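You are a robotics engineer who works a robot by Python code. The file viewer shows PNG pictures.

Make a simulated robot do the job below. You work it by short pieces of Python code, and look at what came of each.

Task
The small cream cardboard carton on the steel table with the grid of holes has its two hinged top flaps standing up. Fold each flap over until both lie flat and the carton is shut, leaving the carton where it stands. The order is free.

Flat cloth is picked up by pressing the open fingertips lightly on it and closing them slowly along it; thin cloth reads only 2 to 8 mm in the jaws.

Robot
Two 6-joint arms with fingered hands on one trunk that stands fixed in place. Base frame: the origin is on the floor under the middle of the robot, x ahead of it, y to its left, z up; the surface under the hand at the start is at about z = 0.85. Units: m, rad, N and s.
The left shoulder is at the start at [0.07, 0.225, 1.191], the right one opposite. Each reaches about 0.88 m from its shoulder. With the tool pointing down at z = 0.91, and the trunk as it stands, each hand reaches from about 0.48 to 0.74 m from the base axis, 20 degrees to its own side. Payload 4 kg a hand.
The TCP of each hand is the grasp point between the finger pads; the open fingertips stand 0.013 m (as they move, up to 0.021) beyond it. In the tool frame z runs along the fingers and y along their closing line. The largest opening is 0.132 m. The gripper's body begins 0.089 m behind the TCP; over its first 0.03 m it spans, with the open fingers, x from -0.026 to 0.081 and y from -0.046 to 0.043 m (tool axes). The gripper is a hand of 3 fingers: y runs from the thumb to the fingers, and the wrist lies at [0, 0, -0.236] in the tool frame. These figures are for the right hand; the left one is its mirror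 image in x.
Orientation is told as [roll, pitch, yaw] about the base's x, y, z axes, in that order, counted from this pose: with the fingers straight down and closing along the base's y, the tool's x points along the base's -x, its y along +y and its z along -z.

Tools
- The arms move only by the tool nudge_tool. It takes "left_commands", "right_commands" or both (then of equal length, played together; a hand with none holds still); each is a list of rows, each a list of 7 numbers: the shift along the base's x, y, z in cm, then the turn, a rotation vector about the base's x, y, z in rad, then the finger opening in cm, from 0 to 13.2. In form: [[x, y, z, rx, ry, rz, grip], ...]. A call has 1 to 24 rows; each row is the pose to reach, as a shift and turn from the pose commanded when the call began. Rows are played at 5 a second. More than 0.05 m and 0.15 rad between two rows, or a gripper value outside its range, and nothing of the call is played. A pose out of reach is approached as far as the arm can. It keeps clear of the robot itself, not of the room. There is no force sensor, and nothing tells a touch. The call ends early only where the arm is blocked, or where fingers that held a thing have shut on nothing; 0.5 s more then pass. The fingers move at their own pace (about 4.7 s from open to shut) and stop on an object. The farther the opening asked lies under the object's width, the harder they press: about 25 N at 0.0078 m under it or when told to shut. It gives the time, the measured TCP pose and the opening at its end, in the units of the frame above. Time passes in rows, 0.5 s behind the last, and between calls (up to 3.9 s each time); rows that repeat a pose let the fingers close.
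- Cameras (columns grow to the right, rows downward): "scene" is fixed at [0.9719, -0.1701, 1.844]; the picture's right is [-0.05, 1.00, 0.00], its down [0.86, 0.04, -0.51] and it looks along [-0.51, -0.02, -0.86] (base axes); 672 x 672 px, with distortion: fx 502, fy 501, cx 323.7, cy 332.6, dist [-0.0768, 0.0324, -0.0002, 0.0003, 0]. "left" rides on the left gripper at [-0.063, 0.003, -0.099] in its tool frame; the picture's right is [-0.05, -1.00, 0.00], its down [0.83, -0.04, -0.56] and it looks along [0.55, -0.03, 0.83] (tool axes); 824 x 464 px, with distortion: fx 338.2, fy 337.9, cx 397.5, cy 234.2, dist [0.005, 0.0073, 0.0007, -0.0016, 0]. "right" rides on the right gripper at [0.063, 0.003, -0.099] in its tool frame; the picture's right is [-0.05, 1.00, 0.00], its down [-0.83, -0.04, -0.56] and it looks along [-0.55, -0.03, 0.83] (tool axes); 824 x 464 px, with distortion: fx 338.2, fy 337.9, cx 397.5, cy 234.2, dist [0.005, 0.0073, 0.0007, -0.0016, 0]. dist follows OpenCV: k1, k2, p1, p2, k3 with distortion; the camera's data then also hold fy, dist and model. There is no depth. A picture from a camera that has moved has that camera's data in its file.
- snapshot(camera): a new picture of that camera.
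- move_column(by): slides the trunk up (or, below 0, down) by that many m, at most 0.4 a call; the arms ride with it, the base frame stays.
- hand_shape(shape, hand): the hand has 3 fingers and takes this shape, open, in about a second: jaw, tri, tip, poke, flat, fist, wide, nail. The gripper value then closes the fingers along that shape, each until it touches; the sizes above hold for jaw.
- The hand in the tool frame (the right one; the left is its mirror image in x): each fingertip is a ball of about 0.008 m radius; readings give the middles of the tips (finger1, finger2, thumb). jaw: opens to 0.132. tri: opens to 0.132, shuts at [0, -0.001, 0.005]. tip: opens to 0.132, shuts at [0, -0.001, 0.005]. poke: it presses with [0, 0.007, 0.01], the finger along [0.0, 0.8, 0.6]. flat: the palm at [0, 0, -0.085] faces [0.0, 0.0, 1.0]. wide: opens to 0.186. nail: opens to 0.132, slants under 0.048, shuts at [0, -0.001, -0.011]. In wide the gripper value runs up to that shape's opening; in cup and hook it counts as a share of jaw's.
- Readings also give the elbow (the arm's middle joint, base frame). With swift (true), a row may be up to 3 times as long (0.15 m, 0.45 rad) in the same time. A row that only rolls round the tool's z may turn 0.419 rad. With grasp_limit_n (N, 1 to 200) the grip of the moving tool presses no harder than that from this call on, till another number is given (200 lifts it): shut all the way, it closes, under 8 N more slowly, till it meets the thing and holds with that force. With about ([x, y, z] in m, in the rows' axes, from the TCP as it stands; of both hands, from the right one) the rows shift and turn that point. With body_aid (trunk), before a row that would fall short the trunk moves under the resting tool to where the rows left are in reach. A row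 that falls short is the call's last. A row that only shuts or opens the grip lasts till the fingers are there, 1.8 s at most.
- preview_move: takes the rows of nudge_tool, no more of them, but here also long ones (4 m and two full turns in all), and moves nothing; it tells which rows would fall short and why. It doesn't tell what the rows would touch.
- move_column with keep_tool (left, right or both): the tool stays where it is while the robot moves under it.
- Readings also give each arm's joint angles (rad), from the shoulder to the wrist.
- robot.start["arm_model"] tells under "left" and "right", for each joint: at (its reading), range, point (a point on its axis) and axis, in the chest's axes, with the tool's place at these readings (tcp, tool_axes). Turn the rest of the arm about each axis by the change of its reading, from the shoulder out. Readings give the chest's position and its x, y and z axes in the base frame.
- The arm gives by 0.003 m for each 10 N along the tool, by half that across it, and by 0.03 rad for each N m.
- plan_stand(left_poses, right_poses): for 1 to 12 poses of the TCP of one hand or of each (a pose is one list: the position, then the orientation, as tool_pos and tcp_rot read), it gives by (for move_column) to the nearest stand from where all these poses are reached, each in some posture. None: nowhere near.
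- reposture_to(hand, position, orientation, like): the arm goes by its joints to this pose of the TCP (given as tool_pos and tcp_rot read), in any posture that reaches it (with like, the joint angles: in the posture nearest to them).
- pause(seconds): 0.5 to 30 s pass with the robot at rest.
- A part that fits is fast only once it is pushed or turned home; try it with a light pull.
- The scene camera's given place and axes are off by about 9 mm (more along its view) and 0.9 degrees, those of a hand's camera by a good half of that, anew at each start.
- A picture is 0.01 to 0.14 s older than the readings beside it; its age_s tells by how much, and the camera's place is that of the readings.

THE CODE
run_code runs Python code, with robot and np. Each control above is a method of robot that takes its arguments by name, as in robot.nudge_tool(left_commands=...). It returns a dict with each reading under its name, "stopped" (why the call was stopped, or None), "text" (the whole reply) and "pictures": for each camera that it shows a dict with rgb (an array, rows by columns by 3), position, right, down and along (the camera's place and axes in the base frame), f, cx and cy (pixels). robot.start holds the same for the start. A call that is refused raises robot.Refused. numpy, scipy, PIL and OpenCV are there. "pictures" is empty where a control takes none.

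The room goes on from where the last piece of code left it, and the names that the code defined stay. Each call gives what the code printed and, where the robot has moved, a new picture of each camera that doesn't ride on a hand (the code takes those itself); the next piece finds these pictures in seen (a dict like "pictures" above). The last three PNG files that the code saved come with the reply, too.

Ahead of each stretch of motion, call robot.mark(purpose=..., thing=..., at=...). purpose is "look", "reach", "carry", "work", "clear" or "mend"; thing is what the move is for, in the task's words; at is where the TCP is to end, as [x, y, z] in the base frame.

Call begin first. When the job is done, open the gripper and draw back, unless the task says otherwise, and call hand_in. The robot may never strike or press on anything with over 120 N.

Request:
begin()

```text
The code runs in /workdir/runs/start0.
time_s: 0.0
left_tool_pos: [0.6603, 0.2248, 1.0765]
left_tcp_rot: [-0.002, 0.001, -0.001]
left_width: 0.1318
left_shape: jaw
left_fingertips: [[-0.0127, 0.0743, 0.0052], [0.0124, 0.0739, 0.005], [-0.0008, -0.0755, 0.0034]]
left_joint angles: [2.34, 0.0, 0.0, 1.082, 0.002, -1.241, 1.567]
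left_elbow: [0.3265, 0.2256, 1.3944]
right_tool_pos: [0.661, -0.2252, 1.113]
right_tcp_rot: [0.001, -0.001, 0.0]
right_width: 0.1322
right_shape: jaw
right_fingertips: [[0.0123, 0.0737, 0.0056], [-0.0126, 0.0738, 0.0048], [-0.0001, -0.0746, 0.0041]]
right_joint angles: [2.365, 0.0, 0.0, 1.007, 0.0, -1.337, -1.571]
right_elbow: [0.3199, -0.2251, 1.4005]
trunk travel left (down, up): [-0.724, 0.116]
chest position: [0.0233, -0.0004, 1.1912]
chest axes: [[0.9998, 0.0, -0.0193], [0.0, 1.0, 0.0], [0.0193, 0.0, 0.9998]]
at 0 s; pictures: scene
```

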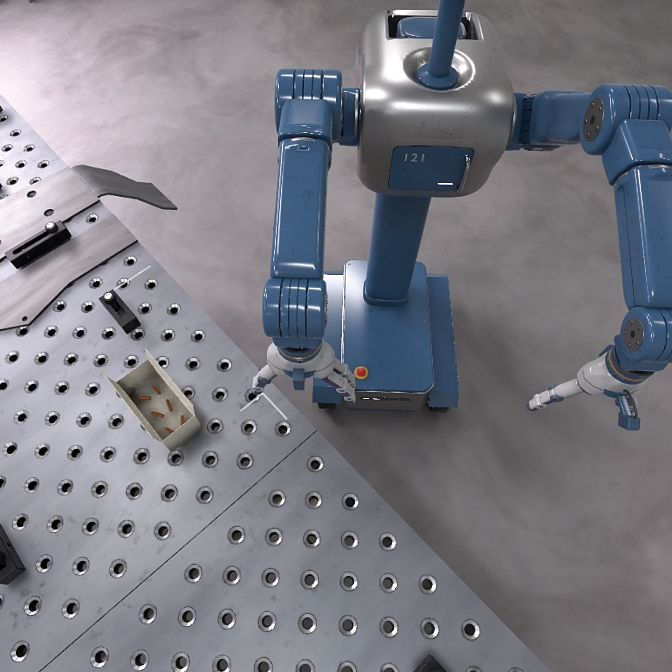

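```python
from PIL import Image
import cv2
print(robot.start.keys())
p=robot.start['pictures']['scene']
print({k:v for k,v in p.items() if k!='rgb'})
S0=p
im=Image.fromarray(p['rgb'])
im.crop((90,330,220,460)).resize((1040,1040),Image.BICUBIC).save('crop.png')
r=robot.snapshot(camera='right'); R0=r['pictures']['right']
print({k:v for k,v in R0.items() if k!='rgb'})
Image.fromarray(R0['rgb']).save('r.png')
l=robot.snapshot(camera='left'); L0=l['pictures']['left']
Image.fromarray(L0['rgb']).save('l.png')
print(robot.start['arm_model'])
```

```text
dict_keys(['stopped', 'text', 'time_s', 'left_tool_pos', 'left_tcp_rot', 'left_width', 'left_shape', 'left_fingertips', 'left_joint angles', 'left_elbow', 'right_tool_pos', 'right_tcp_rot', 'right_width', 'right_shape', 'right_fingertips', 'right_joint angles', 'right_elbow', 'trunk travel left (down, up)', 'chest position', 'chest axes', 'pictures', 'arm_model'])
{'position': array([ 0.9719, -0.1701,  1.844 ]), 'right': array([-0.0478,  0.9989,  0.    ]), 'down': array([ 0.8605,  0.0412, -0.5078]), 'along': array([-0.5073, -0.0243, -0.8614]), 'f': 502.0, 'cx': 323.7, 'cy': 332.6, 'fy': 501.0, 'dist': array([-0.0768,  0.0324, -0.0002,  0.0003,  0.    ]), 'model': 'radial', 'age_s': 0.063}
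{'position': array([ 0.5995, -0.222 ,  1.2103]), 'right': array([ 0.0527,  0.9986, -0.0016]), 'down': array([ 0.8299, -0.043 ,  0.5563]), 'along': array([ 0.5555, -0.0307, -0.831 ]), 'f': 338.2, 'cx': 397.5, 'cy': 234.2, 'fy': 337.9, 'dist': array([ 0.005 ,  0.0073,  0.0007, -0.0016,  0.    ]), 'model': 'radial', 'age_s': 0.048}
{'left': {'at': [2.34101, 0.0007, 0.0, 1.08141, 0.0014, -1.24058, 1.568], 'range': [[-1.15192, 2.96706], [-0.40143, 2.56563], [0.0, 0.0], [0.03491, 2.51327], [-2.86234, 2.86234], [-2.00713, 2.00713], [-3.00197, 3.00197]], 'point': [[0.047, 0.155, 0.0013], [0.047, 0.225, 0.0013], [0.1151, 0.2251, 0.0701], [0.2954, 0.2252, 0.2092], [0.4013, 0.2253, 0.2087], [0.6081, 0.2253, 0.1466], [0.6102, 0.2252, 0.0917]], 'axis': [[0.0, -1.0, 0.0], [-0.71, 0.0, 0.7042], [0.0, 0.0, 0.0], [-0.0005, 1.0, -0.0005], [-0.9577, -0.0003, 0.2877], [0.0009, -1.0, 0.0018], [-0.0383, 0.0017, 0.9993]], 'slides': [False, False, False, False, False, False, False], 'tcp': [0.6171, 0.2249, -0.0895], 'tool_axes': [[-0.9993, 0.0018, -0.0383], [0.0019, 1.0, -0.0017], [0.0383, -0.0017, -0.9993]]}, 'right': {'at': [2.3651, -0.00017, 0.0, 1.00758, -0.00017, -1.33622, -1.57027], 'range': [[-1.15192, 2.96706], [-0.40143, 2.56563], [0.0, 0.0], [0.03491, 2.51327], [-2.86234, 2.86234], [-2.00713, 2.00713], [-3.00197, 3.00197]], 'point': [[0.047, -0.155, 0.0013], [0.047, -0.225, 0.0013], [0.1134, -0.225, 0.0717], [0.2903, -0.2249, 0.2152], [0.3958, -0.2249, 0.2251], [0.6076, -0.2249, 0.1835], [0.6098, -0.2249, 0.1285]], 'axis': [[0.0, -1.0, 0.0], [0.7268, 0.0, -0.6868], [0.0, 0.0, 0.0], [-0.0002, 1.0, -0.0001], [0.9813, 0.0001, -0.1927], [0.0002, -1.0, 0.0002], [0.0407, -0.0002, -0.9992]], 'slides': [False, False, False, False, False, False, False], 'tcp': [0.6172, -0.225, -0.0527], 'tool_axes':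 [[-0.9992, 0.0004, -0.0407], [0.0004, 1.0, -0.0002], [0.0407, -0.0002, -0.9992]]}}
at 0 s; pictures: crop.png, r.png, l.png
```

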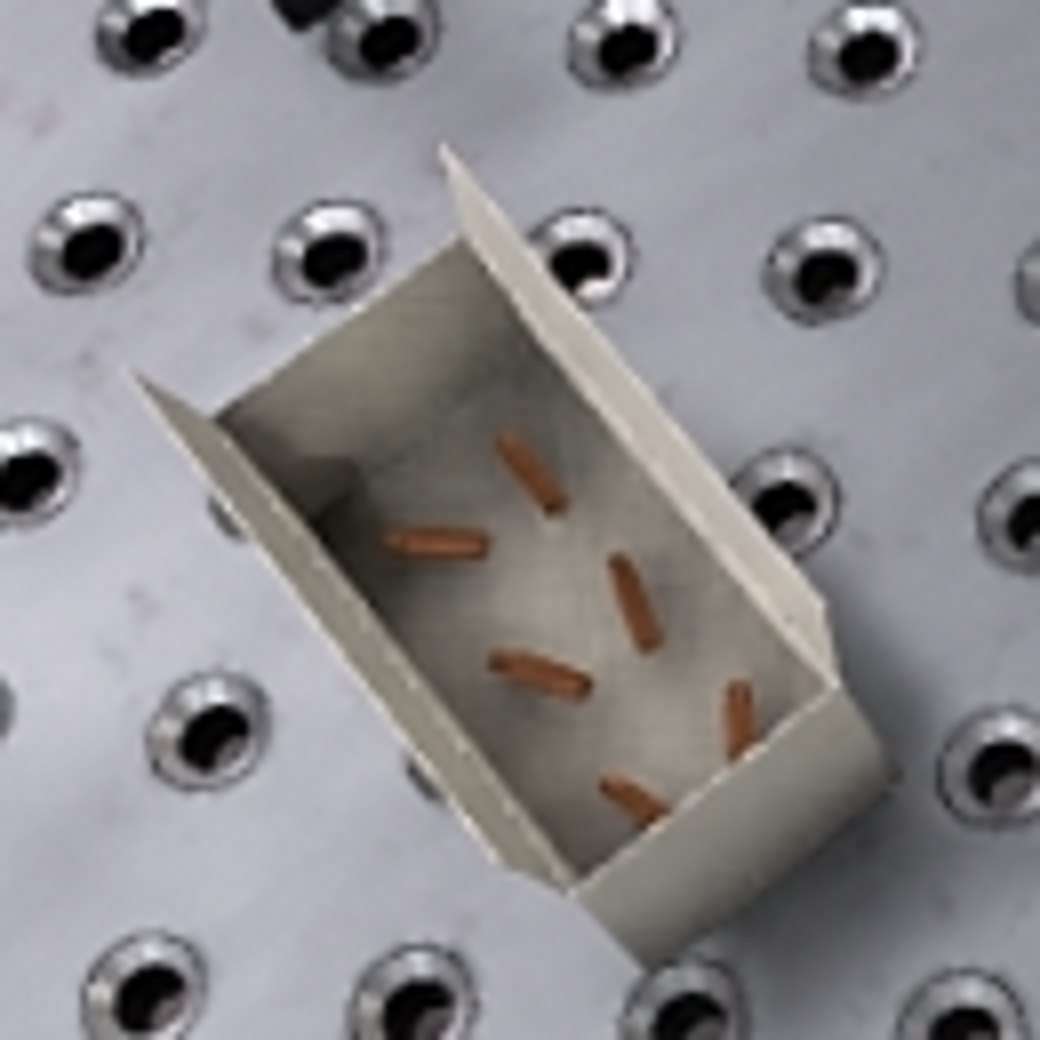

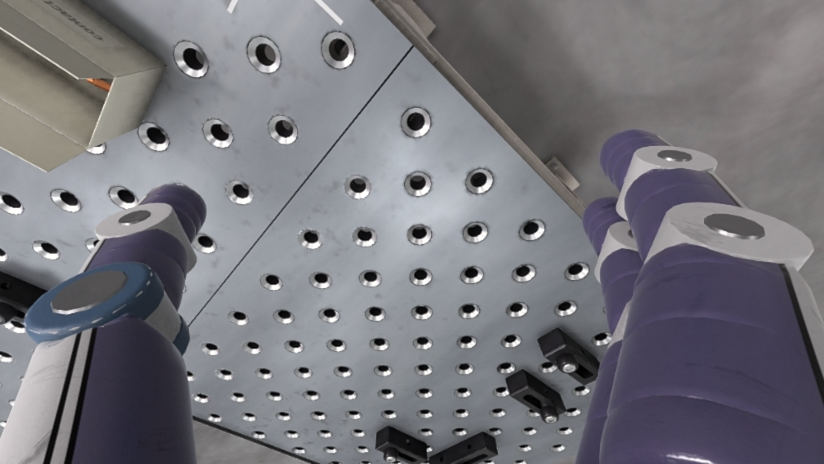

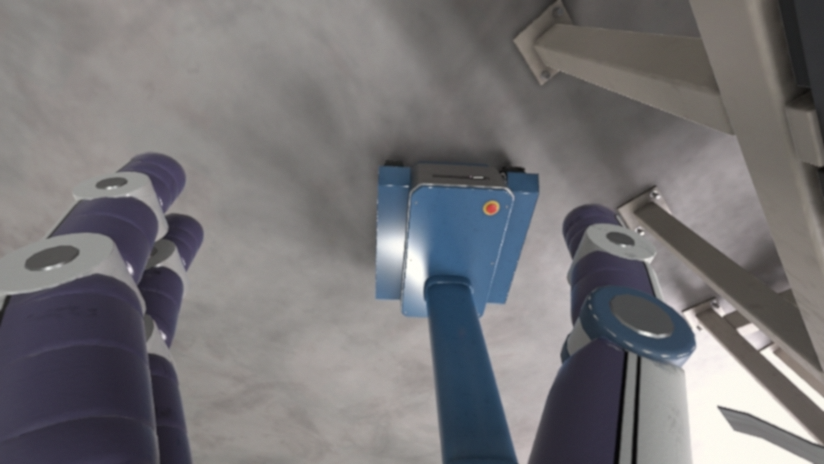

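```python
def K(p): return np.array([[p['f'],0,p['cx']],[0,p.get('fy',p['f']),p['cy']],[0,0,1]])
def Rm(p):
    M=np.array([p['right'],p['down'],p['along']]).T
    u,s,v=np.linalg.svd(M); return u@v
def ray(p,uv):
    x=cv2.undistortPoints(np.array([[uv]],float),K(p),np.array(p['dist']))[0,0]
    d=Rm(p)@np.array([x[0],x[1],1]); return np.array(p['position']),d/np.linalg.norm(d)
def onz(p,uv,z):
    o,d=ray(p,uv); return o+d*(z-o[2])/d[2]
def proj(p,P):
    P=np.atleast_2d(P).astype(float); Q=(P-p['position'])@Rm(p)
    return cv2.projectPoints(Q,np.zeros(3),np.zeros(3),K(p),np.array(p['dist']))[0][:,0]
def tri(*obs):
    A=np.zeros((3,3));b=np.zeros(3);rs=[ray(p,uv) for p,uv in obs]
    for o,d in rs:
        M=np.eye(3)-np.outer(d,d);A+=M;b+=M@o
    X=np.linalg.solve(A,b)
    return X,[round(float(np.linalg.norm(np.cross(X-o,d))),4) for o,d in rs]
def crop(p,box,s,name):
    im=Image.fromarray(p['rgb']).crop(box); im.resize((im.width*s,im.height*s),Image.BICUBIC).save(name)
np.set_printoptions(precision=4,suppress=True)
crop(R0,(0,0,240,200),5,'rc.png')
crop(S0,(180,370,400,570),5,'sc.png')
for uv in [(338,50),(264,53),(190,58),(415,122),(283,129),(218,132),(153,135),(418,184),(479,181),(358,187)]:
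    P=onz(R0,uv,0.85); print(uv,P,proj(S0,P))
```

```text
(338, 50) [ 0.6296 -0.2799  0.85  ] [[278.5266 432.0394]]
(264, 53) [ 0.6287 -0.3497  0.85  ] [[245.0374 429.9532]]
(190, 58) [ 0.6296 -0.4204  0.85  ] [[211.2829 428.6413]]
(415, 122) [ 0.6997 -0.2094  0.85  ] [[310.5382 467.2306]]
(283, 129) [ 0.6999 -0.3493  0.85  ] [[240.9075 463.767 ]]
(218, 132) [ 0.6997 -0.4188  0.85  ] [[206.6973 461.7501]]
(153, 135) [ 0.6995 -0.4885  0.85  ] [[172.7406 459.7301]]
(418, 184) [ 0.7712 -0.2077  0.85  ] [[309.2225 503.7164]]
(479, 181) [ 0.771  -0.1369  0.85  ] [[345.9295 505.4103]]
(358, 187) [ 0.7714 -0.278   0.85  ] [[272.8913 501.9467]]
at 0 s; pictures: rc.png, sc.png
```

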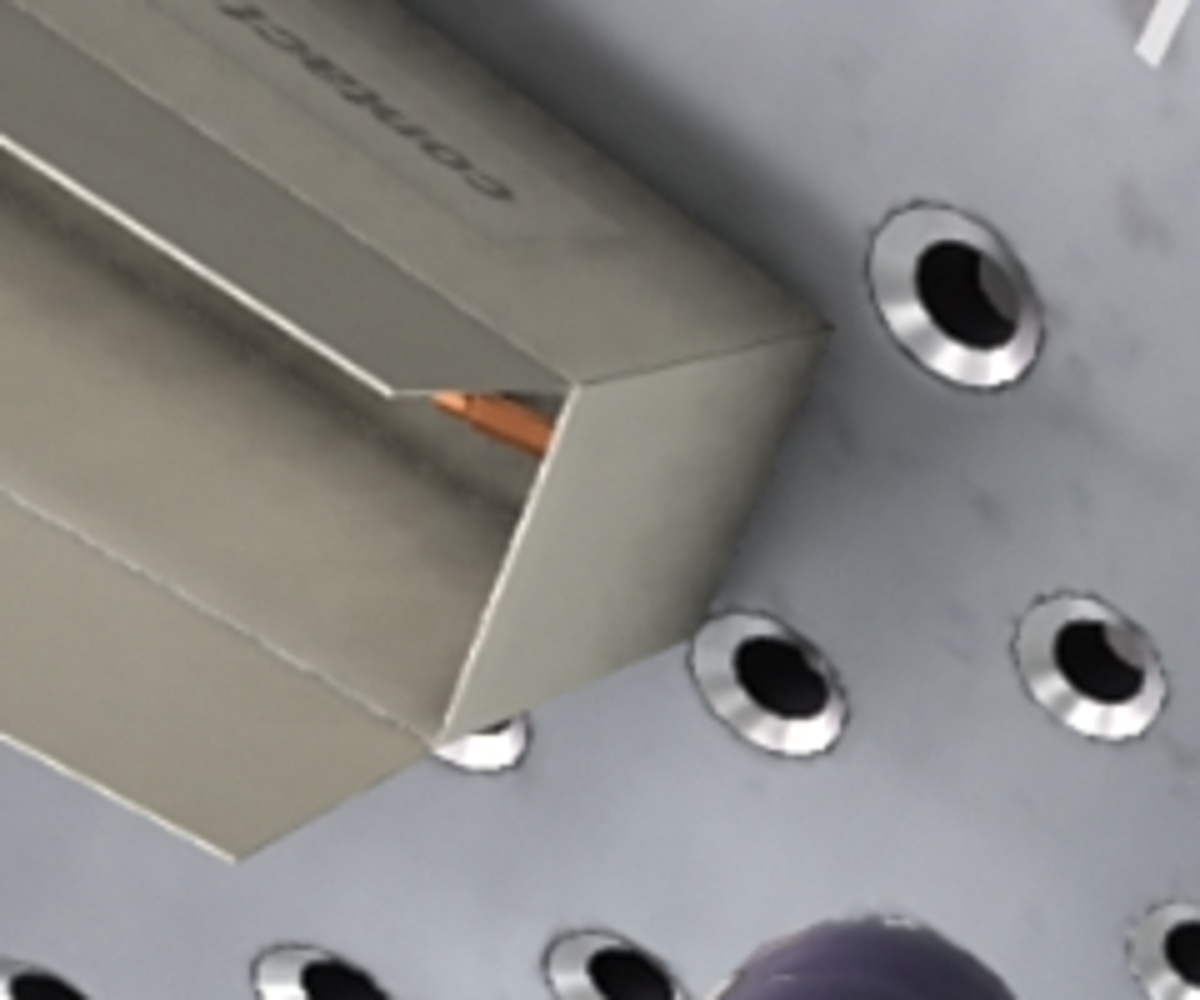

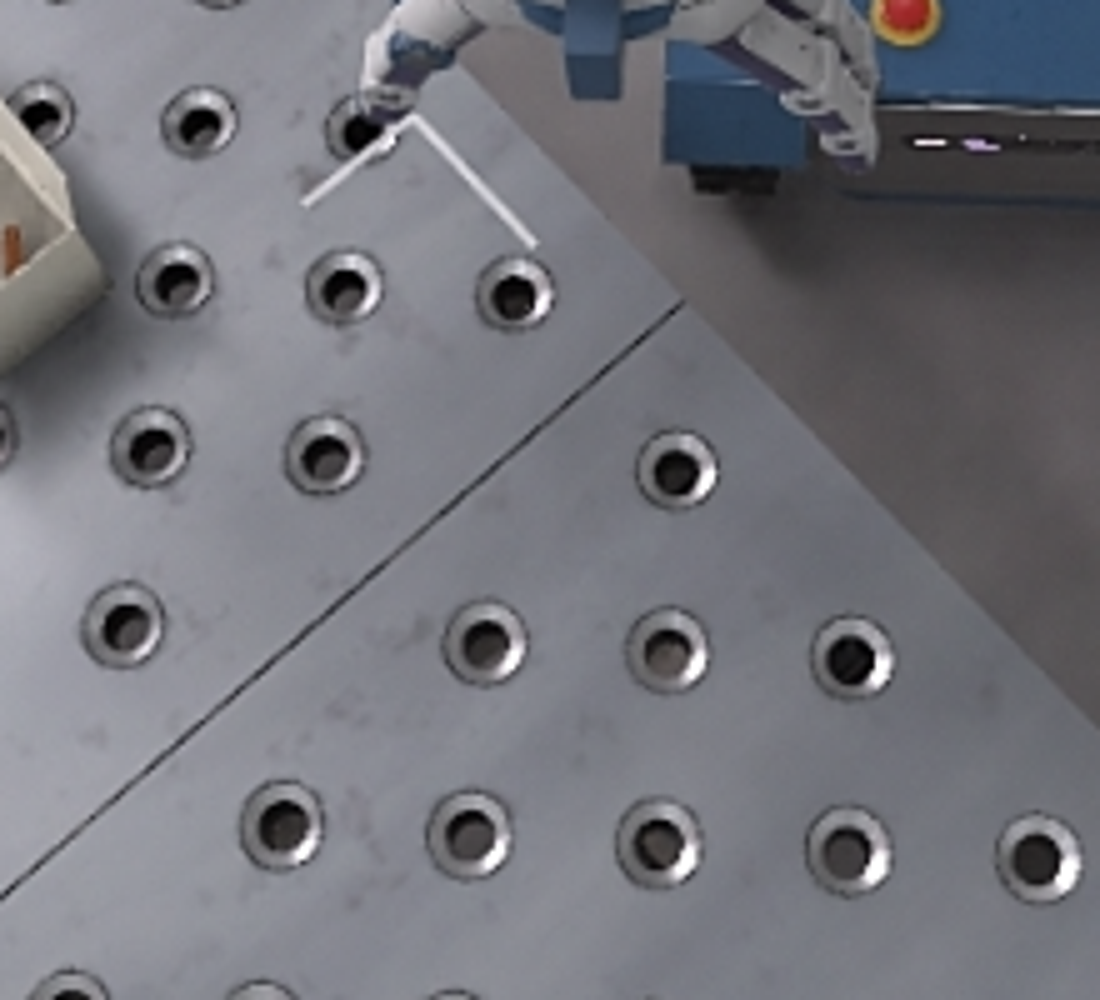

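```python
from scipy.ndimage import map_coordinates, gaussian_filter
from scipy.optimize import least_squares, minimize
from scipy.spatial.transform import Rotation as Rot
def rect(p,x0,x1,y0,y1,z,res):
    xs=np.arange(x0,x1,res);ys=np.arange(y0,y1,res)
    X,Y=np.meshgrid(xs,ys,indexing='ij')
    P=np.stack([X.ravel(),Y.ravel(),np.full(X.size,z)],1)
    Q=(P-p['position'])@Rm(p)
    x=Q[:,0]/Q[:,2];y=Q[:,1]/Q[:,2];r2=x*x+y*y;k1,k2,p1,p2,_=p['dist']
    f=1+k1*r2+k2*r2*r2
    u=(x*f+2*p1*x*y+p2*(r2+2*x*x))*p['f']+p['cx'];v=(y*f+p1*(r2+2*y*y)+2*p2*x*y)*p['fy']+p['cy']
    u[Q[:,2]<0.01]=-10
    return cv2.remap(p['rgb'],u.reshape(X.shape).astype('f'),v.reshape(X.shape).astype('f'),cv2.INTER_CUBIC)
a=rect(S0,0.35,1.1,-0.85,0.1,0.85,0.001); b=rect(R0,0.35,1.1,-0.85,0.1,0.85,0.001)
Image.fromarray(a).save('a.png');Image.fromarray(b).save('b.png')
```

```text
at 0 s; pictures: a.png, b.png
```

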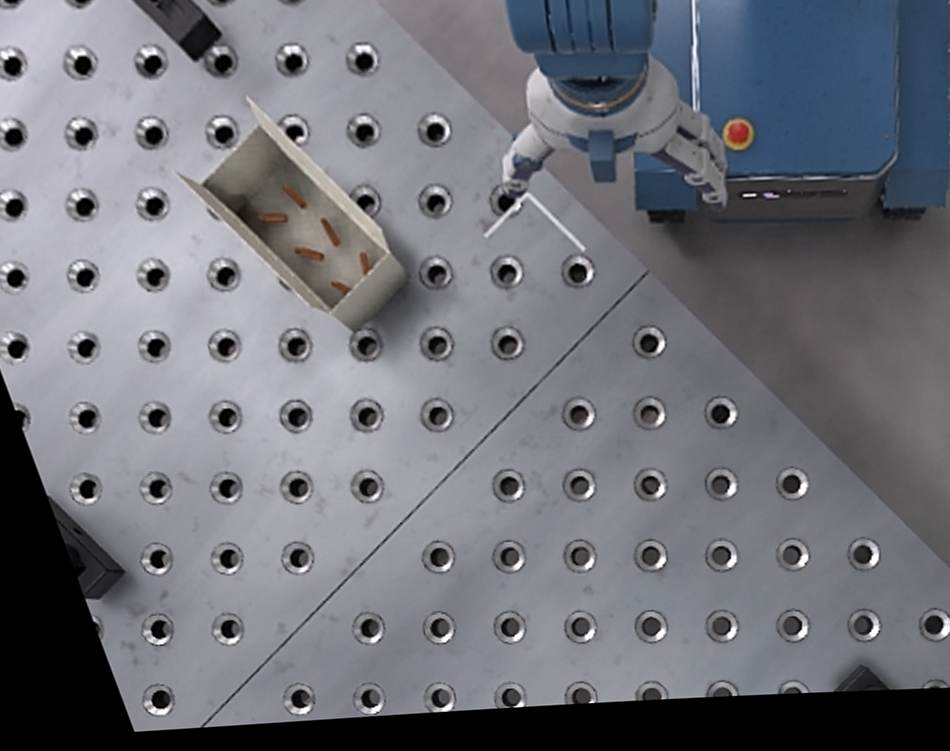

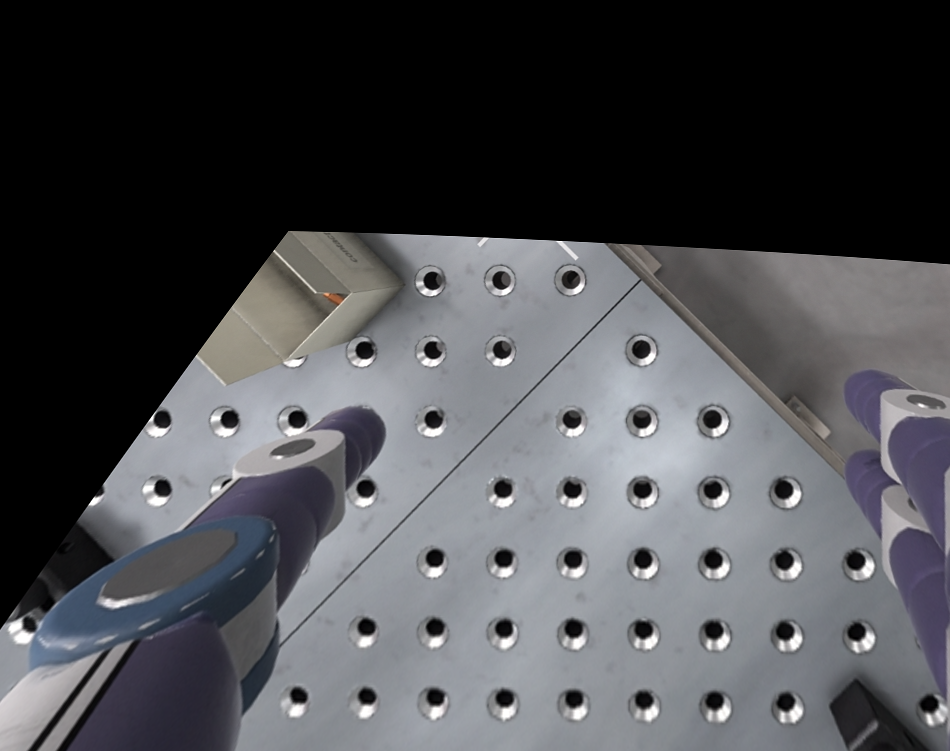

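```python
def gray(p): return p['rgb'].astype(float).mean(2)
def findring(p,c,z=0.85,search=0.005):
    g=gray(p);th=np.linspace(0,2*np.pi,60,endpoint=False)
    def val(cx,cy,r):
        uv=proj(p,np.stack([cx+r*np.cos(th),cy+r*np.sin(th),np.full(60,z)],1))
        return map_coordinates(g,[uv[:,1],uv[:,0]],order=1,mode='nearest')
    def cost(q):
        v=val(q[0],q[1],q[2]);o=val(q[0],q[1],q[2]+0.002)
        return np.clip(v-o,-35,35).mean()
    best=min(((cost((c[0]+dx,c[1]+dy,0.016)),dx,dy) for dx in np.arange(-search,search+1e-6,0.001) for dy in np.arange(-search,search+1e-6,0.001)))
    q0=np.array([c[0]+best[1],c[1]+best[2],0.016])
    r=minimize(cost,q0,method='Nelder-Mead',options=dict(initial_simplex=np.vstack([q0,q0+0.0005*np.eye(3)]),xatol=5e-5,fatol=0.05))
    return r.x,r.fun
# grid index (i along x, j along y), origin hole at scene-rect (578,270), right-rect (570,280)
idsS=[(0,0),(0,-1),(0,-2),(1,1),(1,-1),(1,-2),(1,-4),(1,-5),(1,-6),(1,-7),(2,0),(2,1),(2,2),(2,-2),(2,-3),(2,-4),(2,-5),(2,-6),(3,-1),(3,0),(3,1),(3,2),(3,3),(3,-3),(3,-5),(3,-6),(4,-2),(4,-1),(4,0),(4,1),(4,2),(4,3),(4,4),(4,-5),(5,-3),(5,-2),(5,0),(5,2),(5,4),(5,-6),(-1,-2),(-2,-2),(-2,-3),(-3,-3),(-3,-4),(-3,-6),(-3,-7),(-2,-6),(-2,-7),(-1,-6),(-1,-7),(0,-6),(0,-7),(0,-5)]
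idsR=[(0,0),(0,-1),(0,-2),(1,1),(1,-1),(1,-2),(1,-3),(2,0),(2,1),(2,2),(2,-2),(2,-5),(3,-1),(3,0),(3,1),(3,2),(3,3),(3,-6),(4,-2),(4,-1),(4,0),(4,1),(4,2),(4,3),(5,-2),(5,0),(5,2)]
obsS={};obsR={}
aa=a.copy();bb=b.copy()
for i,j in idsS:
    c=(0.35+0.270+0.0712*i-0.0008*j,-0.85+0.578+0.0705*j+0.0007*i)
    q,f=findring(S0,c);obsS[(i,j)]=proj(S0,[q[0],q[1],0.85])[0]
    cv2.circle(aa,(int(round((q[1]+.85)*16000)),int(round((q[0]-.35)*16000))),int(q[2]*16000),(255,0,0),1,cv2.LINE_AA,4)
for i,j in idsR:
    c=(0.35+0.280+0.0707*i,-0.85+0.570+0.0698*j+0.0006*i)
    q,f=findring(R0,c);obsR[(i,j)]=proj(R0,[q[0],q[1],0.85])[0]
    cv2.circle(bb,(int(round((q[1]+.85)*16000)),int(round((q[0]-.35)*16000))),int(q[2]*16000),(255,0,0),1,cv2.LINE_AA,4)
Image.fromarray(aa).save('a.png');Image.fromarray(bb).save('b.png')
crop(S0,(235,345,375,425),8,'hand.png')
def toolR(rpy): return Rot.from_euler('xyz',rpy).as_matrix()@np.diag([-1,1,-1])
st=robot.start
for h in ['right','left']:
    T=np.array(st[h+'_tool_pos'])+np.array(st[h+'_fingertips'])@toolR(st[h+'_tcp_rot']).T
    print(h,T,proj(S0,T), proj(R0,T) if h=='right' else '')
```

```text
right [[ 0.6487 -0.1515  1.1075]
 [ 0.6736 -0.1514  1.1083]
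 [ 0.6611 -0.2998  1.1088]] [[345.0897 393.2421]
 [344.7446 407.6255]
 [251.4209 395.8676]] [[621.2833 174.9497]
 [601.2695 238.9696]
 [188.5565 228.7133]]
left [[0.6731 0.2991 1.0711]
 [0.648  0.2987 1.0714]
 [0.661  0.1493 1.0733]] [[617.0214 426.3054]
 [613.3292 411.9899]
 [526.8546 415.8042]]
at 0 s; pictures: a.png, b.png, hand.png
```

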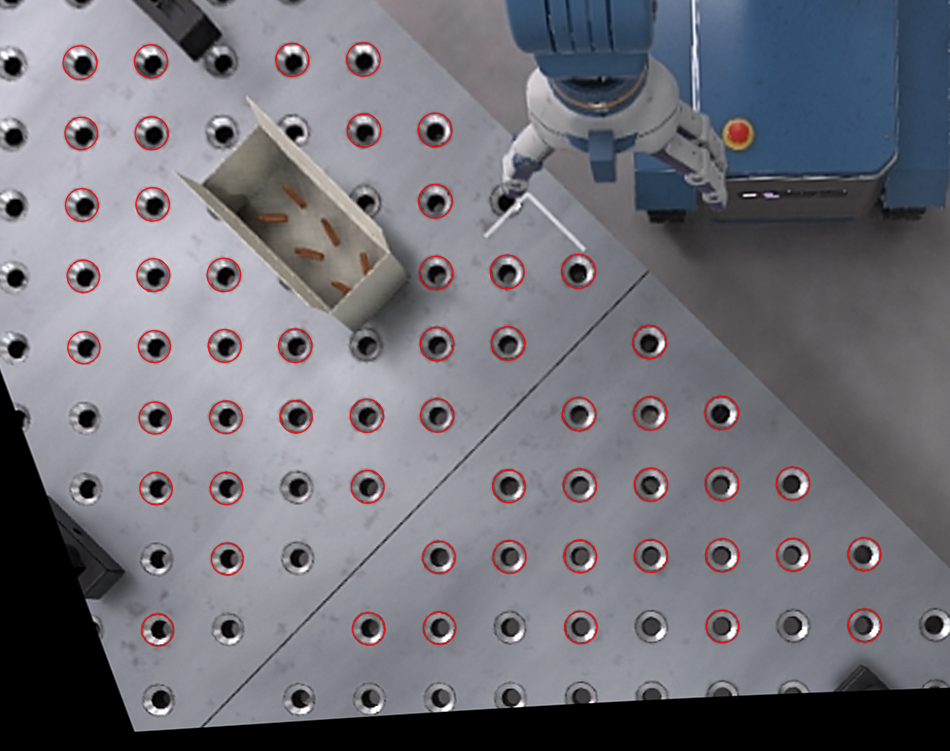

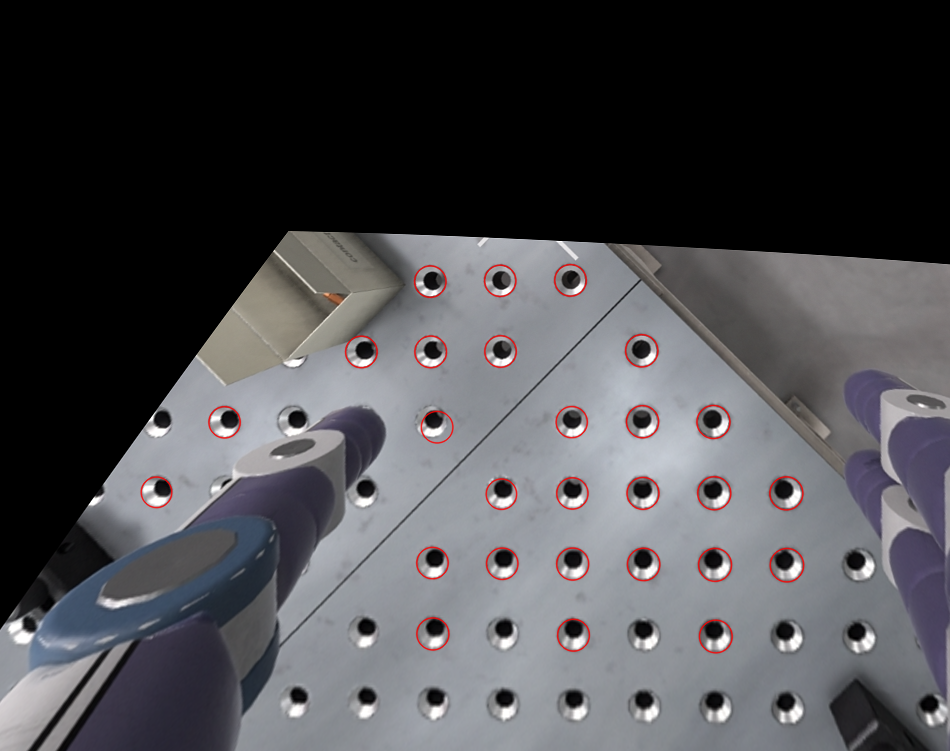

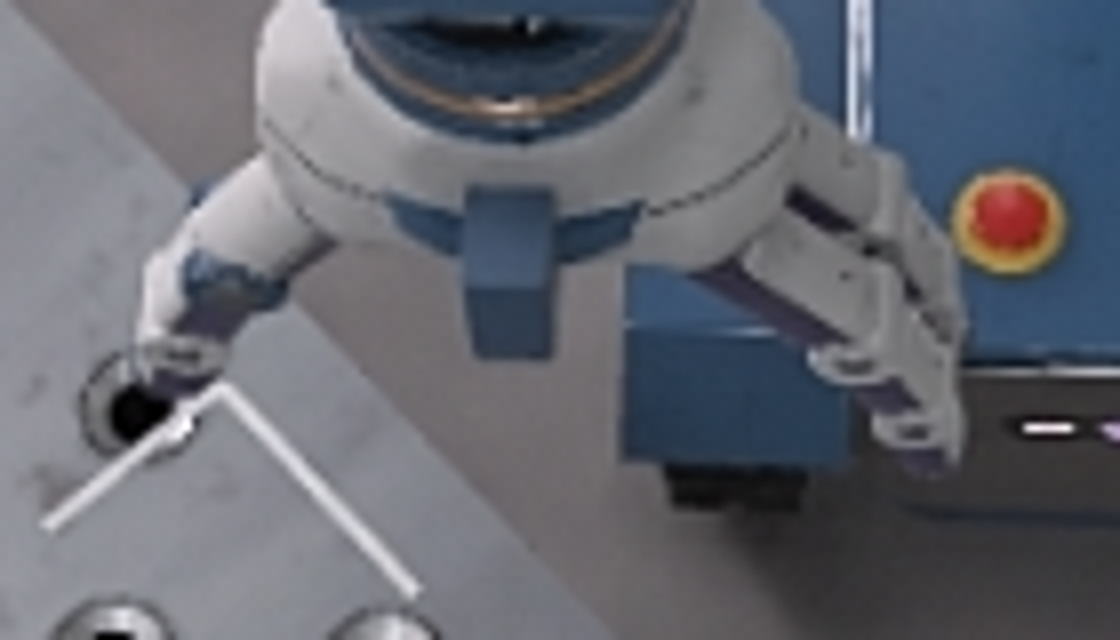

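```python
def ballpts(p,C,r):
    d=C-p['position'];L=np.linalg.norm(d);d/=L
    e1=np.cross(d,[0.3,0.5,0.1]);e1/=np.linalg.norm(e1);e2=np.cross(d,e1)
    th=np.linspace(0,2*np.pi,40)
    return proj(p,C+r*L/np.sqrt(L*L-r*r)*(np.outer(np.cos(th),e1)+np.outer(np.sin(th),e2)))
def overlay(p,polys,box,s,name):
    im=Image.fromarray(p['rgb']).crop(box); im=np.array(im.resize((im.width*s,im.height*s),Image.BICUBIC))
    for uv in polys:
        q=((np.array(uv)-box[:2]+0.5)*s-0.5)*16
        cv2.polylines(im,[q.round().astype(np.int32)],False,(255,0,0),1,cv2.LINE_AA,4)
    Image.fromarray(im).save(name)
TR=np.array(st['right_tool_pos'])+np.array(st['right_fingertips'])@toolR(st['right_tcp_rot']).T
TL=np.array(st['left_tool_pos'])+np.array(st['left_fingertips'])@toolR(st['left_tcp_rot']).T
def adj(p,d):
    q=dict(p);M=Rm(p);M2=M@Rot.from_rotvec(d[3:]).as_matrix()
    q['position']=np.array(p['position'])+M@d[:3];q['right'],q['down'],q['along']=M2.T;return q
obsR.pop((2,-2),None)
def cs(u,v): return (90+u/8-0.5,330+v/8-0.5)
def cr(u,v): return (u/5-0.5,v/5-0.5)
# carton: u along the length (towards +x+y), v across (towards -x +y: side A, near robot)
def carton(c,zt):
    cx,cy,yaw,L,W,H,F,aA,aB=c
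    u=np.array([np.cos(yaw),np.sin(yaw),0]);v=np.array([-np.sin(yaw),np.cos(yaw),0]);z=np.array([0,0,1.]);C=np.array([cx,cy,zt])
    P={}
    for e,se in (('p',1),('m',-1)):
        for s,ss,an in (('A',1,aA),('B',-1,aB)):
            P['b'+s+e]=C+se*L/2*u+ss*W/2*v
            P['h'+s+e]=P['b'+s+e]+H*z
            P['t'+s+e]=P['h'+s+e]+F*(np.sin(an)*z-ss*np.cos(an)*v)
    return P
cS={'tAm':cs(442,143),'hAm':cs(466,237),'tAp':cs(824,604),'hAp':cs(838,684),'bAp':cs(892,772),'bBp':cs(644,972),'hBp':cs(571,893),'tBp':cs(502,863),'tBm':cs(131,371),'hBm':cs(212,419)}
cR={'bAp':cr(833,325),'hAp':cr(577,386),'tAp':cr(392,394),'hBp':cr(440,745),'tBp':cr(236,860)}
def res(x,verbose=False):
    S=adj(S0,x[0:6]);R=adj(R0,x[6:12]);gx,gy,gz,ga,gs=x[12:17]
    def G(ids):
        I=np.array(ids,float)*gs;return np.stack([gx+I[:,0]*np.cos(ga)-I[:,1]*np.sin(ga),gy+I[:,0]*np.sin(ga)+I[:,1]*np.cos(ga),np.full(len(I),gz)],1)
    P=carton(x[17:],gz)
    r=[((proj(S,G(list(obsS)))-np.array(list(obsS.values())))/0.3).ravel(),((proj(R,G(list(obsR)))-np.array(list(obsR.values())))/0.4).ravel(),
       ((proj(S,[P[k] for k in cS])-np.array(list(cS.values())))/0.5).ravel(),((proj(R,[P[k] for k in cR])-np.array(list(cR.values())))/0.7).ravel(),
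       ((proj(S,TR[1:])-np.array([(350.1,400.3),(257,390.1)]))/1.5).ravel(),
       x[0:3]/np.array([.005,.005,.009]),x[3:6]/0.009,x[6:9]/np.array([.003,.003,.005]),x[9:12]/0.005,[(gs-0.07071)/0.0002]]
    if verbose:
        for q in r: print(np.round(np.sqrt(np.mean(np.square(q))),2),end=' ')
    return np.concatenate(r)
x0=np.r_[np.zeros(12),0.63,-0.28,0.85,0,0.0707,0.61,-0.54,0.77,0.16,0.09,0.07,0.045,1.7,1.7]
sol=least_squares(res,x0,x_scale=0.01);X=sol.x;res(X,True)
sd=np.sqrt(np.diag(np.linalg.inv(sol.jac.T@sol.jac)))
print();print(X[:12],X[12:17],X[17:],sd[12:],sep='\n')
Sa=adj(S0,X[:6]);Ra=adj(R0,X[6:12])
def wire(p,P):
    return [proj(p,[P[k] for k in ks]) for ks in (['hAp','tAp','tAm','hAm','hAp','hBp','tBp','tBm','hBm','hBp','bBp','bAp','hAp'],['hAm','hBm'],['bAp','bAm','hAm'])]
P=carton(X[17:],X[14])
overlay(Ra,[ballpts(Ra,t,0.008) for t in TR]+wire(Ra,P),(0,0,824,464),2,'o1.png')
overlay(Sa,[ballpts(Sa,t,0.008) for t in list(TR)+list(TL)]+wire(Sa,P),(90,320,672,470),3,'o2.png')
```

```text
0.31 0.42 0.82 0.62 0.49 0.38 0.97 0.82 1.87 0.26 
[-0.0012  0.0015  0.0048 -0.0108 -0.01    0.0033  0.0028  0.0018  0.0045
  0.0014 -0.0137 -0.0086]
[ 0.6333 -0.2833  0.848   0.0084  0.0708]
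[ 0.6071 -0.5387  0.7922  0.1685  0.079   0.0675  0.0394  1.7468  1.7431]
[0.0018 0.0015 0.0033 0.0042 0.0002 0.0022 0.0018 0.005  0.0008 0.0006
 0.0007 0.0006 0.0143 0.0197]
at 0 s; pictures: o1.png, o2.png
```

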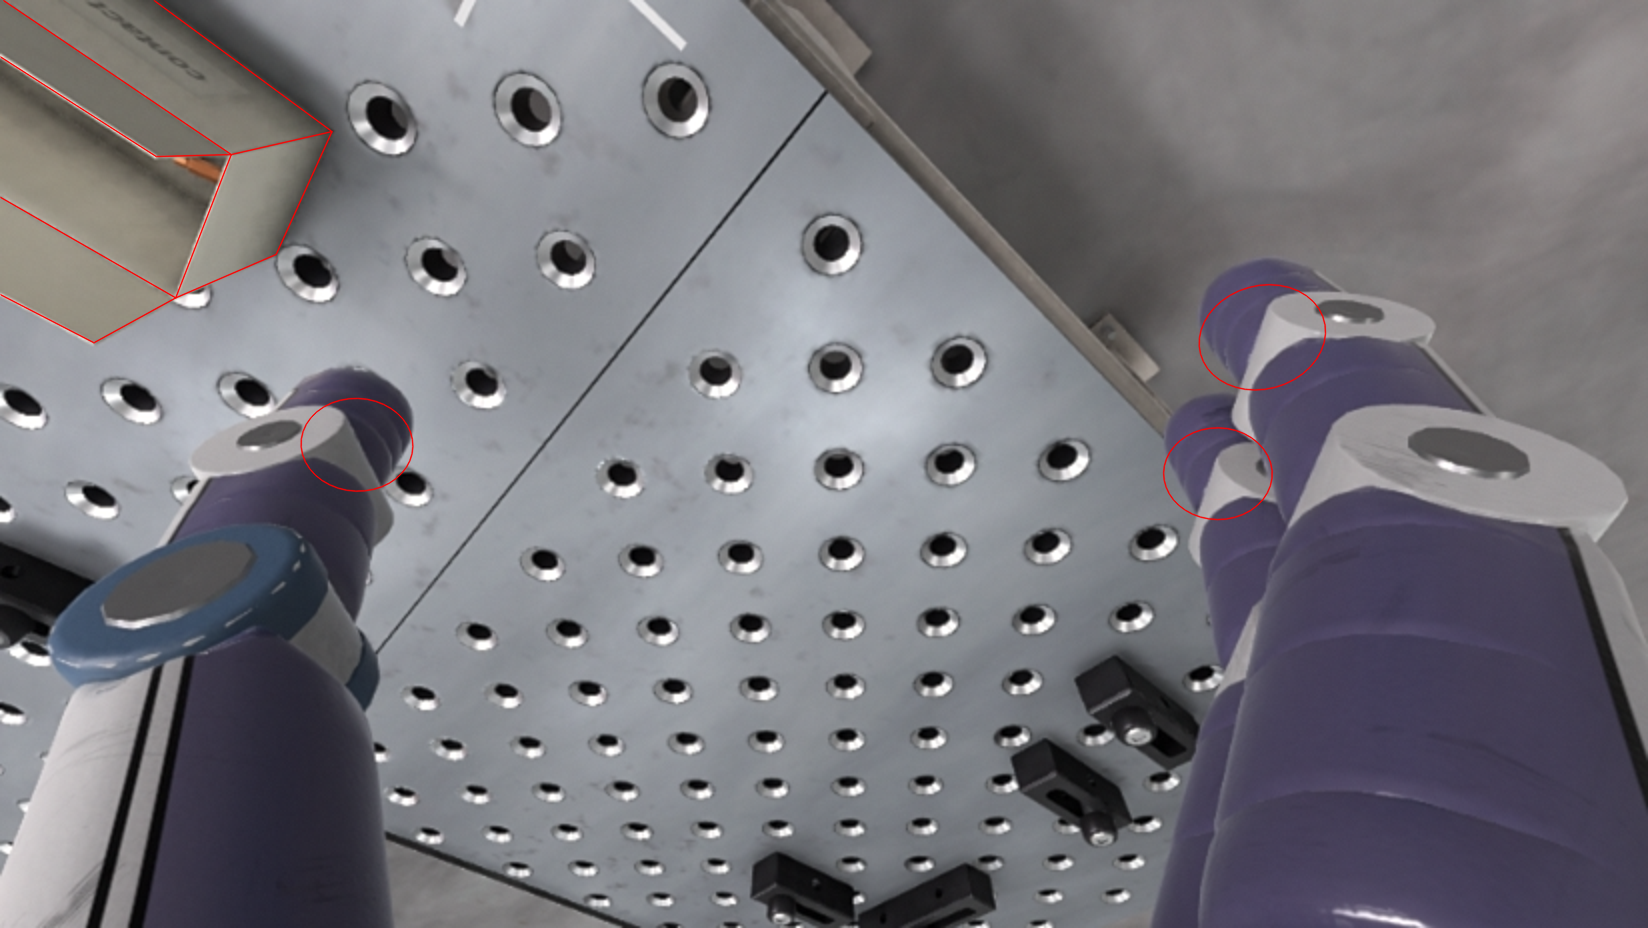

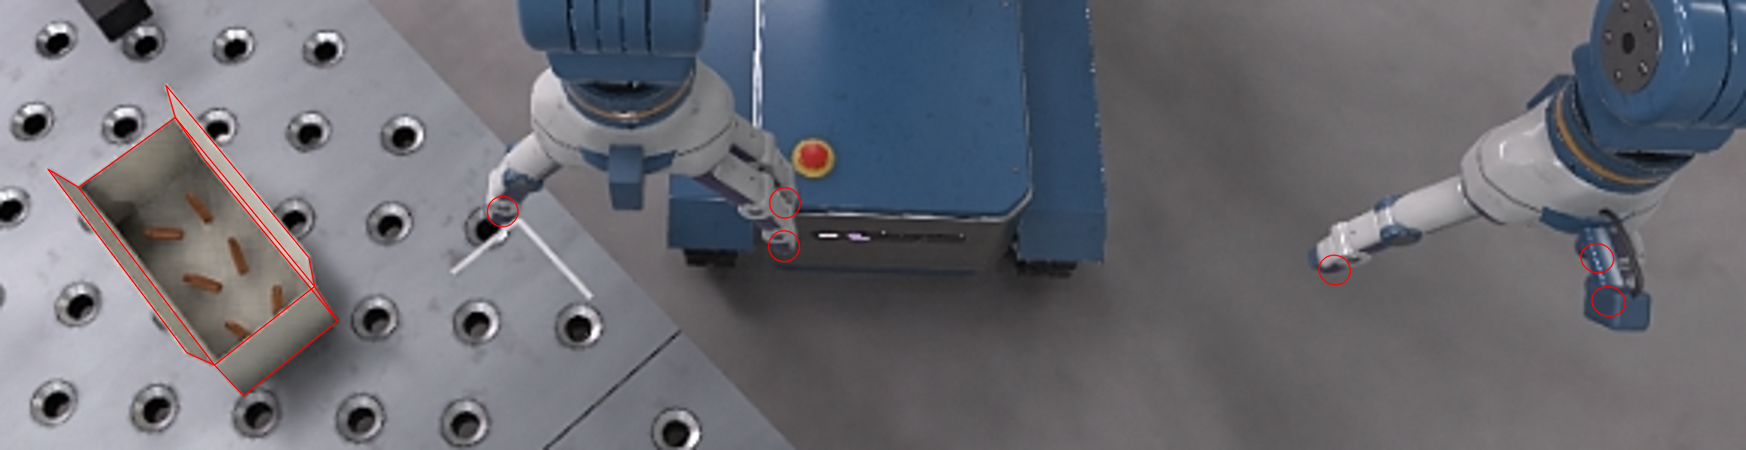

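```python
p0=np.array(st['right_tool_pos'])
goal=np.array([0.607,-0.539,1.0]);yaw=0.79
N=14;rows=[]
for k in range(1,N+1):
    t=k/N;s=t*t*(3-2*t);sz=s**1.6
    d=(goal-p0)*np.array([s,s,sz])*100
    rows.append([*d,0,0,yaw*s,13.2-1.6*s])
rows=np.round(rows,4).tolist()
ext=rows+[[rows[-1][0],rows[-1][1],rows[-1][2]-dz,0,0,yaw,11.6] for dz in (2,4,6,8)]
print(robot.preview_move(right_commands=ext)['text'])
print(robot.plan_stand(right_poses=[[0.607,-0.539,z,0,0,yaw] for z in (1.0,0.96,0.925)])['text'])
```

```text
every row is in reach
right fingertips at the last pose, as now bent (base frame): [[0.545, -0.495, 0.916], [0.562, -0.478, 0.916], [0.659, -0.592, 0.917]]
by: None
at 0 s; pictures: scene
```

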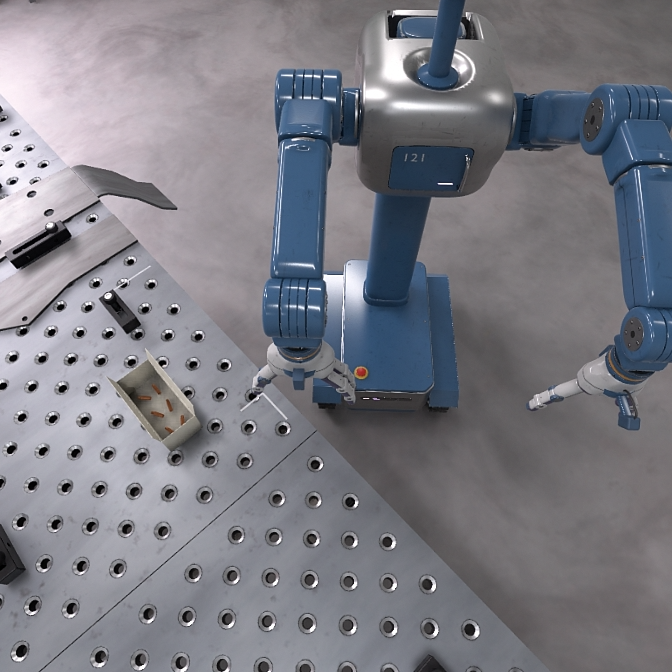

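```python
am=st['arm_model']['right'];CP=np.array(st['chest position']);CA=np.array(st['chest axes']).T
def fk(q):
    Rr=np.eye(3);t=np.zeros(3)
    for i in range(7):
        ax=np.array(am['axis'][i]);pt=np.array(am['point'][i])
        Ri=Rot.from_rotvec(ax*(q[i]-am['at'][i])).as_matrix()
        t=t+Rr@(pt-Ri@pt);Rr=Rr@Ri
    return CP+CA@(Rr@np.array(am['tcp'])+t),CA@Rr@np.array(am['tool_axes']).T
print(fk(am['at']))
def ik(pos,Rt,q0,off=0):
    def f(q):
        p,Rr=fk(q);return np.r_[p+off-pos,0.3*Rot.from_matrix(Rr@Rt.T).as_rotvec(),q[2]]
    s=least_squares(f,q0);return s.x,np.abs(s.fun).max()
q=np.array(am['at']);pf,Rf=fk(q)
for r_ in ext:
    q,e=ik(pf+np.array(r_[:3])/100,Rot.from_rotvec(r_[3:6]).as_matrix()@Rf,q);print(q,round(e,4))
for dd in (1,2,3,4):
    e2=ext+[[ext[-1][0]+dd*.86,ext[-1][1]-dd*.5,ext[-1][2],0,0,yaw,11.6]]
    print(dd,robot.preview_move(right_commands=e2)['text'])
```

```text
(array([ 0.6394, -0.2254,  1.1266]), array([[-0.9998,  0.0004,  0.0214],
       [ 0.0004,  1.    , -0.0002],
       [-0.0214, -0.0002, -0.9998]]))
[ 2.3683  0.0088 -0.      1.0136 -0.0064 -1.3334 -1.5867] 0.0
[ 2.3762  0.0342 -0.      1.0301 -0.0243 -1.3246 -1.6326] 0.0
[ 2.3858  0.0741  0.      1.0529 -0.0529 -1.3108 -1.7021] 0.0
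[ 2.3942  0.1263 -0.      1.0768 -0.0911 -1.2937 -1.79  ] 0.0
[ 2.3986  0.1884  0.      1.0964 -0.137  -1.2757 -1.8916] 0.0
[ 2.3971  0.2572  0.      1.1073 -0.1875 -1.2591 -2.0031] 0.0
[ 2.3882  0.3288 -0.      1.106  -0.2382 -1.2456 -2.1214] 0.0
[ 2.3711  0.3989  0.      1.0908 -0.284  -1.2362 -2.2439] 0.0
[ 2.3458  0.4632 -0.      1.0619 -0.3203 -1.2312 -2.367 ] 0.0
[ 2.3134  0.5182 -0.      1.0216 -0.3439 -1.2302 -2.4862] 0.0
[ 2.2768  0.5616  0.      0.9745 -0.3544 -1.2325 -2.5946] 0.0
[ 2.2411  0.5926 -0.      0.9283 -0.3547 -1.237  -2.6839] 0.0
[ 2.2138  0.6111  0.      0.8929 -0.3504 -1.2416 -2.7444] 0.0
[ 2.2032  0.6174  0.      0.8791 -0.3479 -1.2436 -2.7664] 0.0
[ 2.1739  0.6217  0.      0.8937 -0.3397 -1.2021 -2.7686] 0.0
[ 2.1404  0.6243  0.      0.9021 -0.3278 -1.1629 -2.7732] 0.0
[ 2.1029  0.625   0.      0.9045 -0.3119 -1.1261 -2.7803] 0.0
[ 2.0615  0.624   0.      0.9011 -0.2918 -1.092  -2.7899] 0.0
1 every row is in reach
right fingertips at the last pose, as now bent (base frame): [[0.553, -0.5, 0.916], [0.57, -0.483, 0.916], [0.668, -0.597, 0.917]]
2 every row is in reach
right fingertips at the last pose, as now bent (base frame): [[0.562, -0.505, 0.916], [0.579, -0.488, 0.916], [0.676, -0.602, 0.917]]
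3 right hand would fall short: row 19 (row 19: the arm is stretched; short by 0.008 m and 0.0 rad; no clear posture reaches the last pose from here; it does with the tool turned by [-0.192, -0.192, 0.0] rad about the base axes; with body_aid the robot looks for a place from which the rows are in reach)
right fingertips at the last pose, as now bent (base frame): [[0.571, -0.51, 0.916], [0.588, -0.493, 0.916], [0.685, -0.607, 0.917]]
4 right hand would fall short: row 19 (row 19: the arm is stretched; short by 0.018 m and 0.0 rad; no clear posture reaches the last pose from here; it does with the tool turned by [-0.367, -0.367, 0.0] rad about the base axes; with body_aid the robot looks for a place from which the rows are in reach)
right fingertips at the last pose, as now bent (base frame): [[0.579, -0.515, 0.916], [0.596, -0.498, 0.916], [0.694, -0.612, 0.917]]
at 0 s; pictures: scene
```

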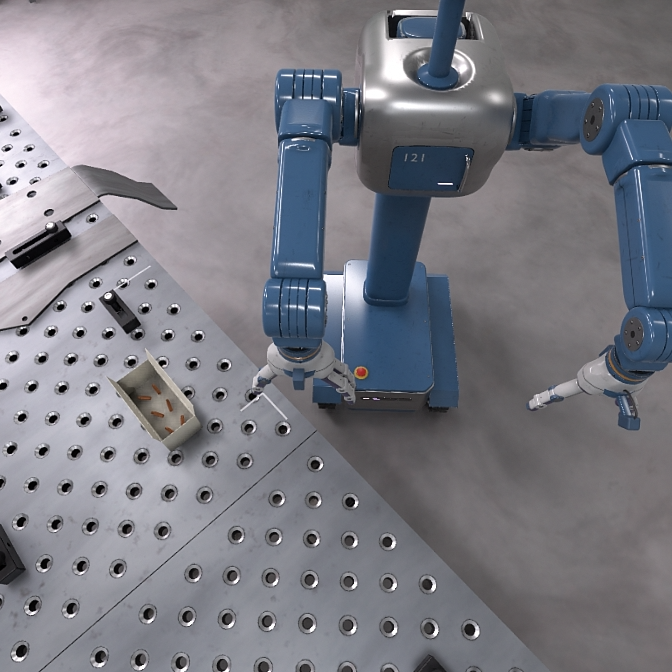

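```python
robot.mark(purpose='reach',thing='carton flaps',at=[0.607,-0.539,1.0])
r1=robot.nudge_tool(right_commands=rows)
print(r1['text'])
s=robot.snapshot(camera='right');R1=s['pictures']['right']
S1=robot.snapshot(camera='scene')['pictures']['scene']
def tips(r): return np.array(r['right_tool_pos'])+np.array(r['right_fingertips'])@toolR(r['right_tcp_rot']).T
Ra1=adj(R1,X[6:12]);Sa1=adj(S1,X[:6])
overlay(Ra1,[ballpts(Ra1,t,0.008) for t in tips(r1)]+wire(Ra1,P),(0,0,824,464),2,'o1.png')
overlay(Sa1,[ballpts(Sa1,t,0.008) for t in tips(r1)]+wire(Sa1,P),(0,260,260,470),5,'o2.png')
crop(R1,(0,0,824,464),2,'r1.png')
```

```text
time_s: 3.4
left_tool_pos: [0.6604, 0.2249, 1.0765]
left_tcp_rot: [-0.002, 0.003, -0.001]
left_width: 0.1318
left_shape: jaw
left_fingertips: [[-0.0127, 0.0743, 0.0052], [0.0124, 0.0739, 0.005], [-0.0008, -0.0755, 0.0034]]
left_joint angles: [2.337, 0.0, 0.0, 1.073, 0.002, -1.246, 1.567]
left_elbow: [0.3236, 0.2264, 1.3921]
right_tool_pos: [0.6085, -0.5376, 1.0002]
right_tcp_rot: [0.006, -0.004, 0.787]
right_width: 0.116
right_shape: jaw
right_fingertips: [[0.0119, 0.0655, 0.0042], [-0.012, 0.0662, 0.0059], [0.0006, -0.0677, 0.005]]
right_joint angles: [2.19, 0.607, 0.0, 0.862, -0.34, -1.244, -2.765]
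right_elbow: [0.3036, -0.4075, 1.322]
right joints allow a turn about the tool's z of: [5.76, -0.175]
trunk travel left (down, up): [-0.724, 0.116]
chest position: [0.0229, 0.0006, 1.1906]
chest axes: [[0.9998, 0.0, -0.0194], [0.0, 1.0, -0.0001], [0.0194, 0.0001, 0.9998]]
at 3 s; pictures: scene, o1.png, o2.png, r1.png
```

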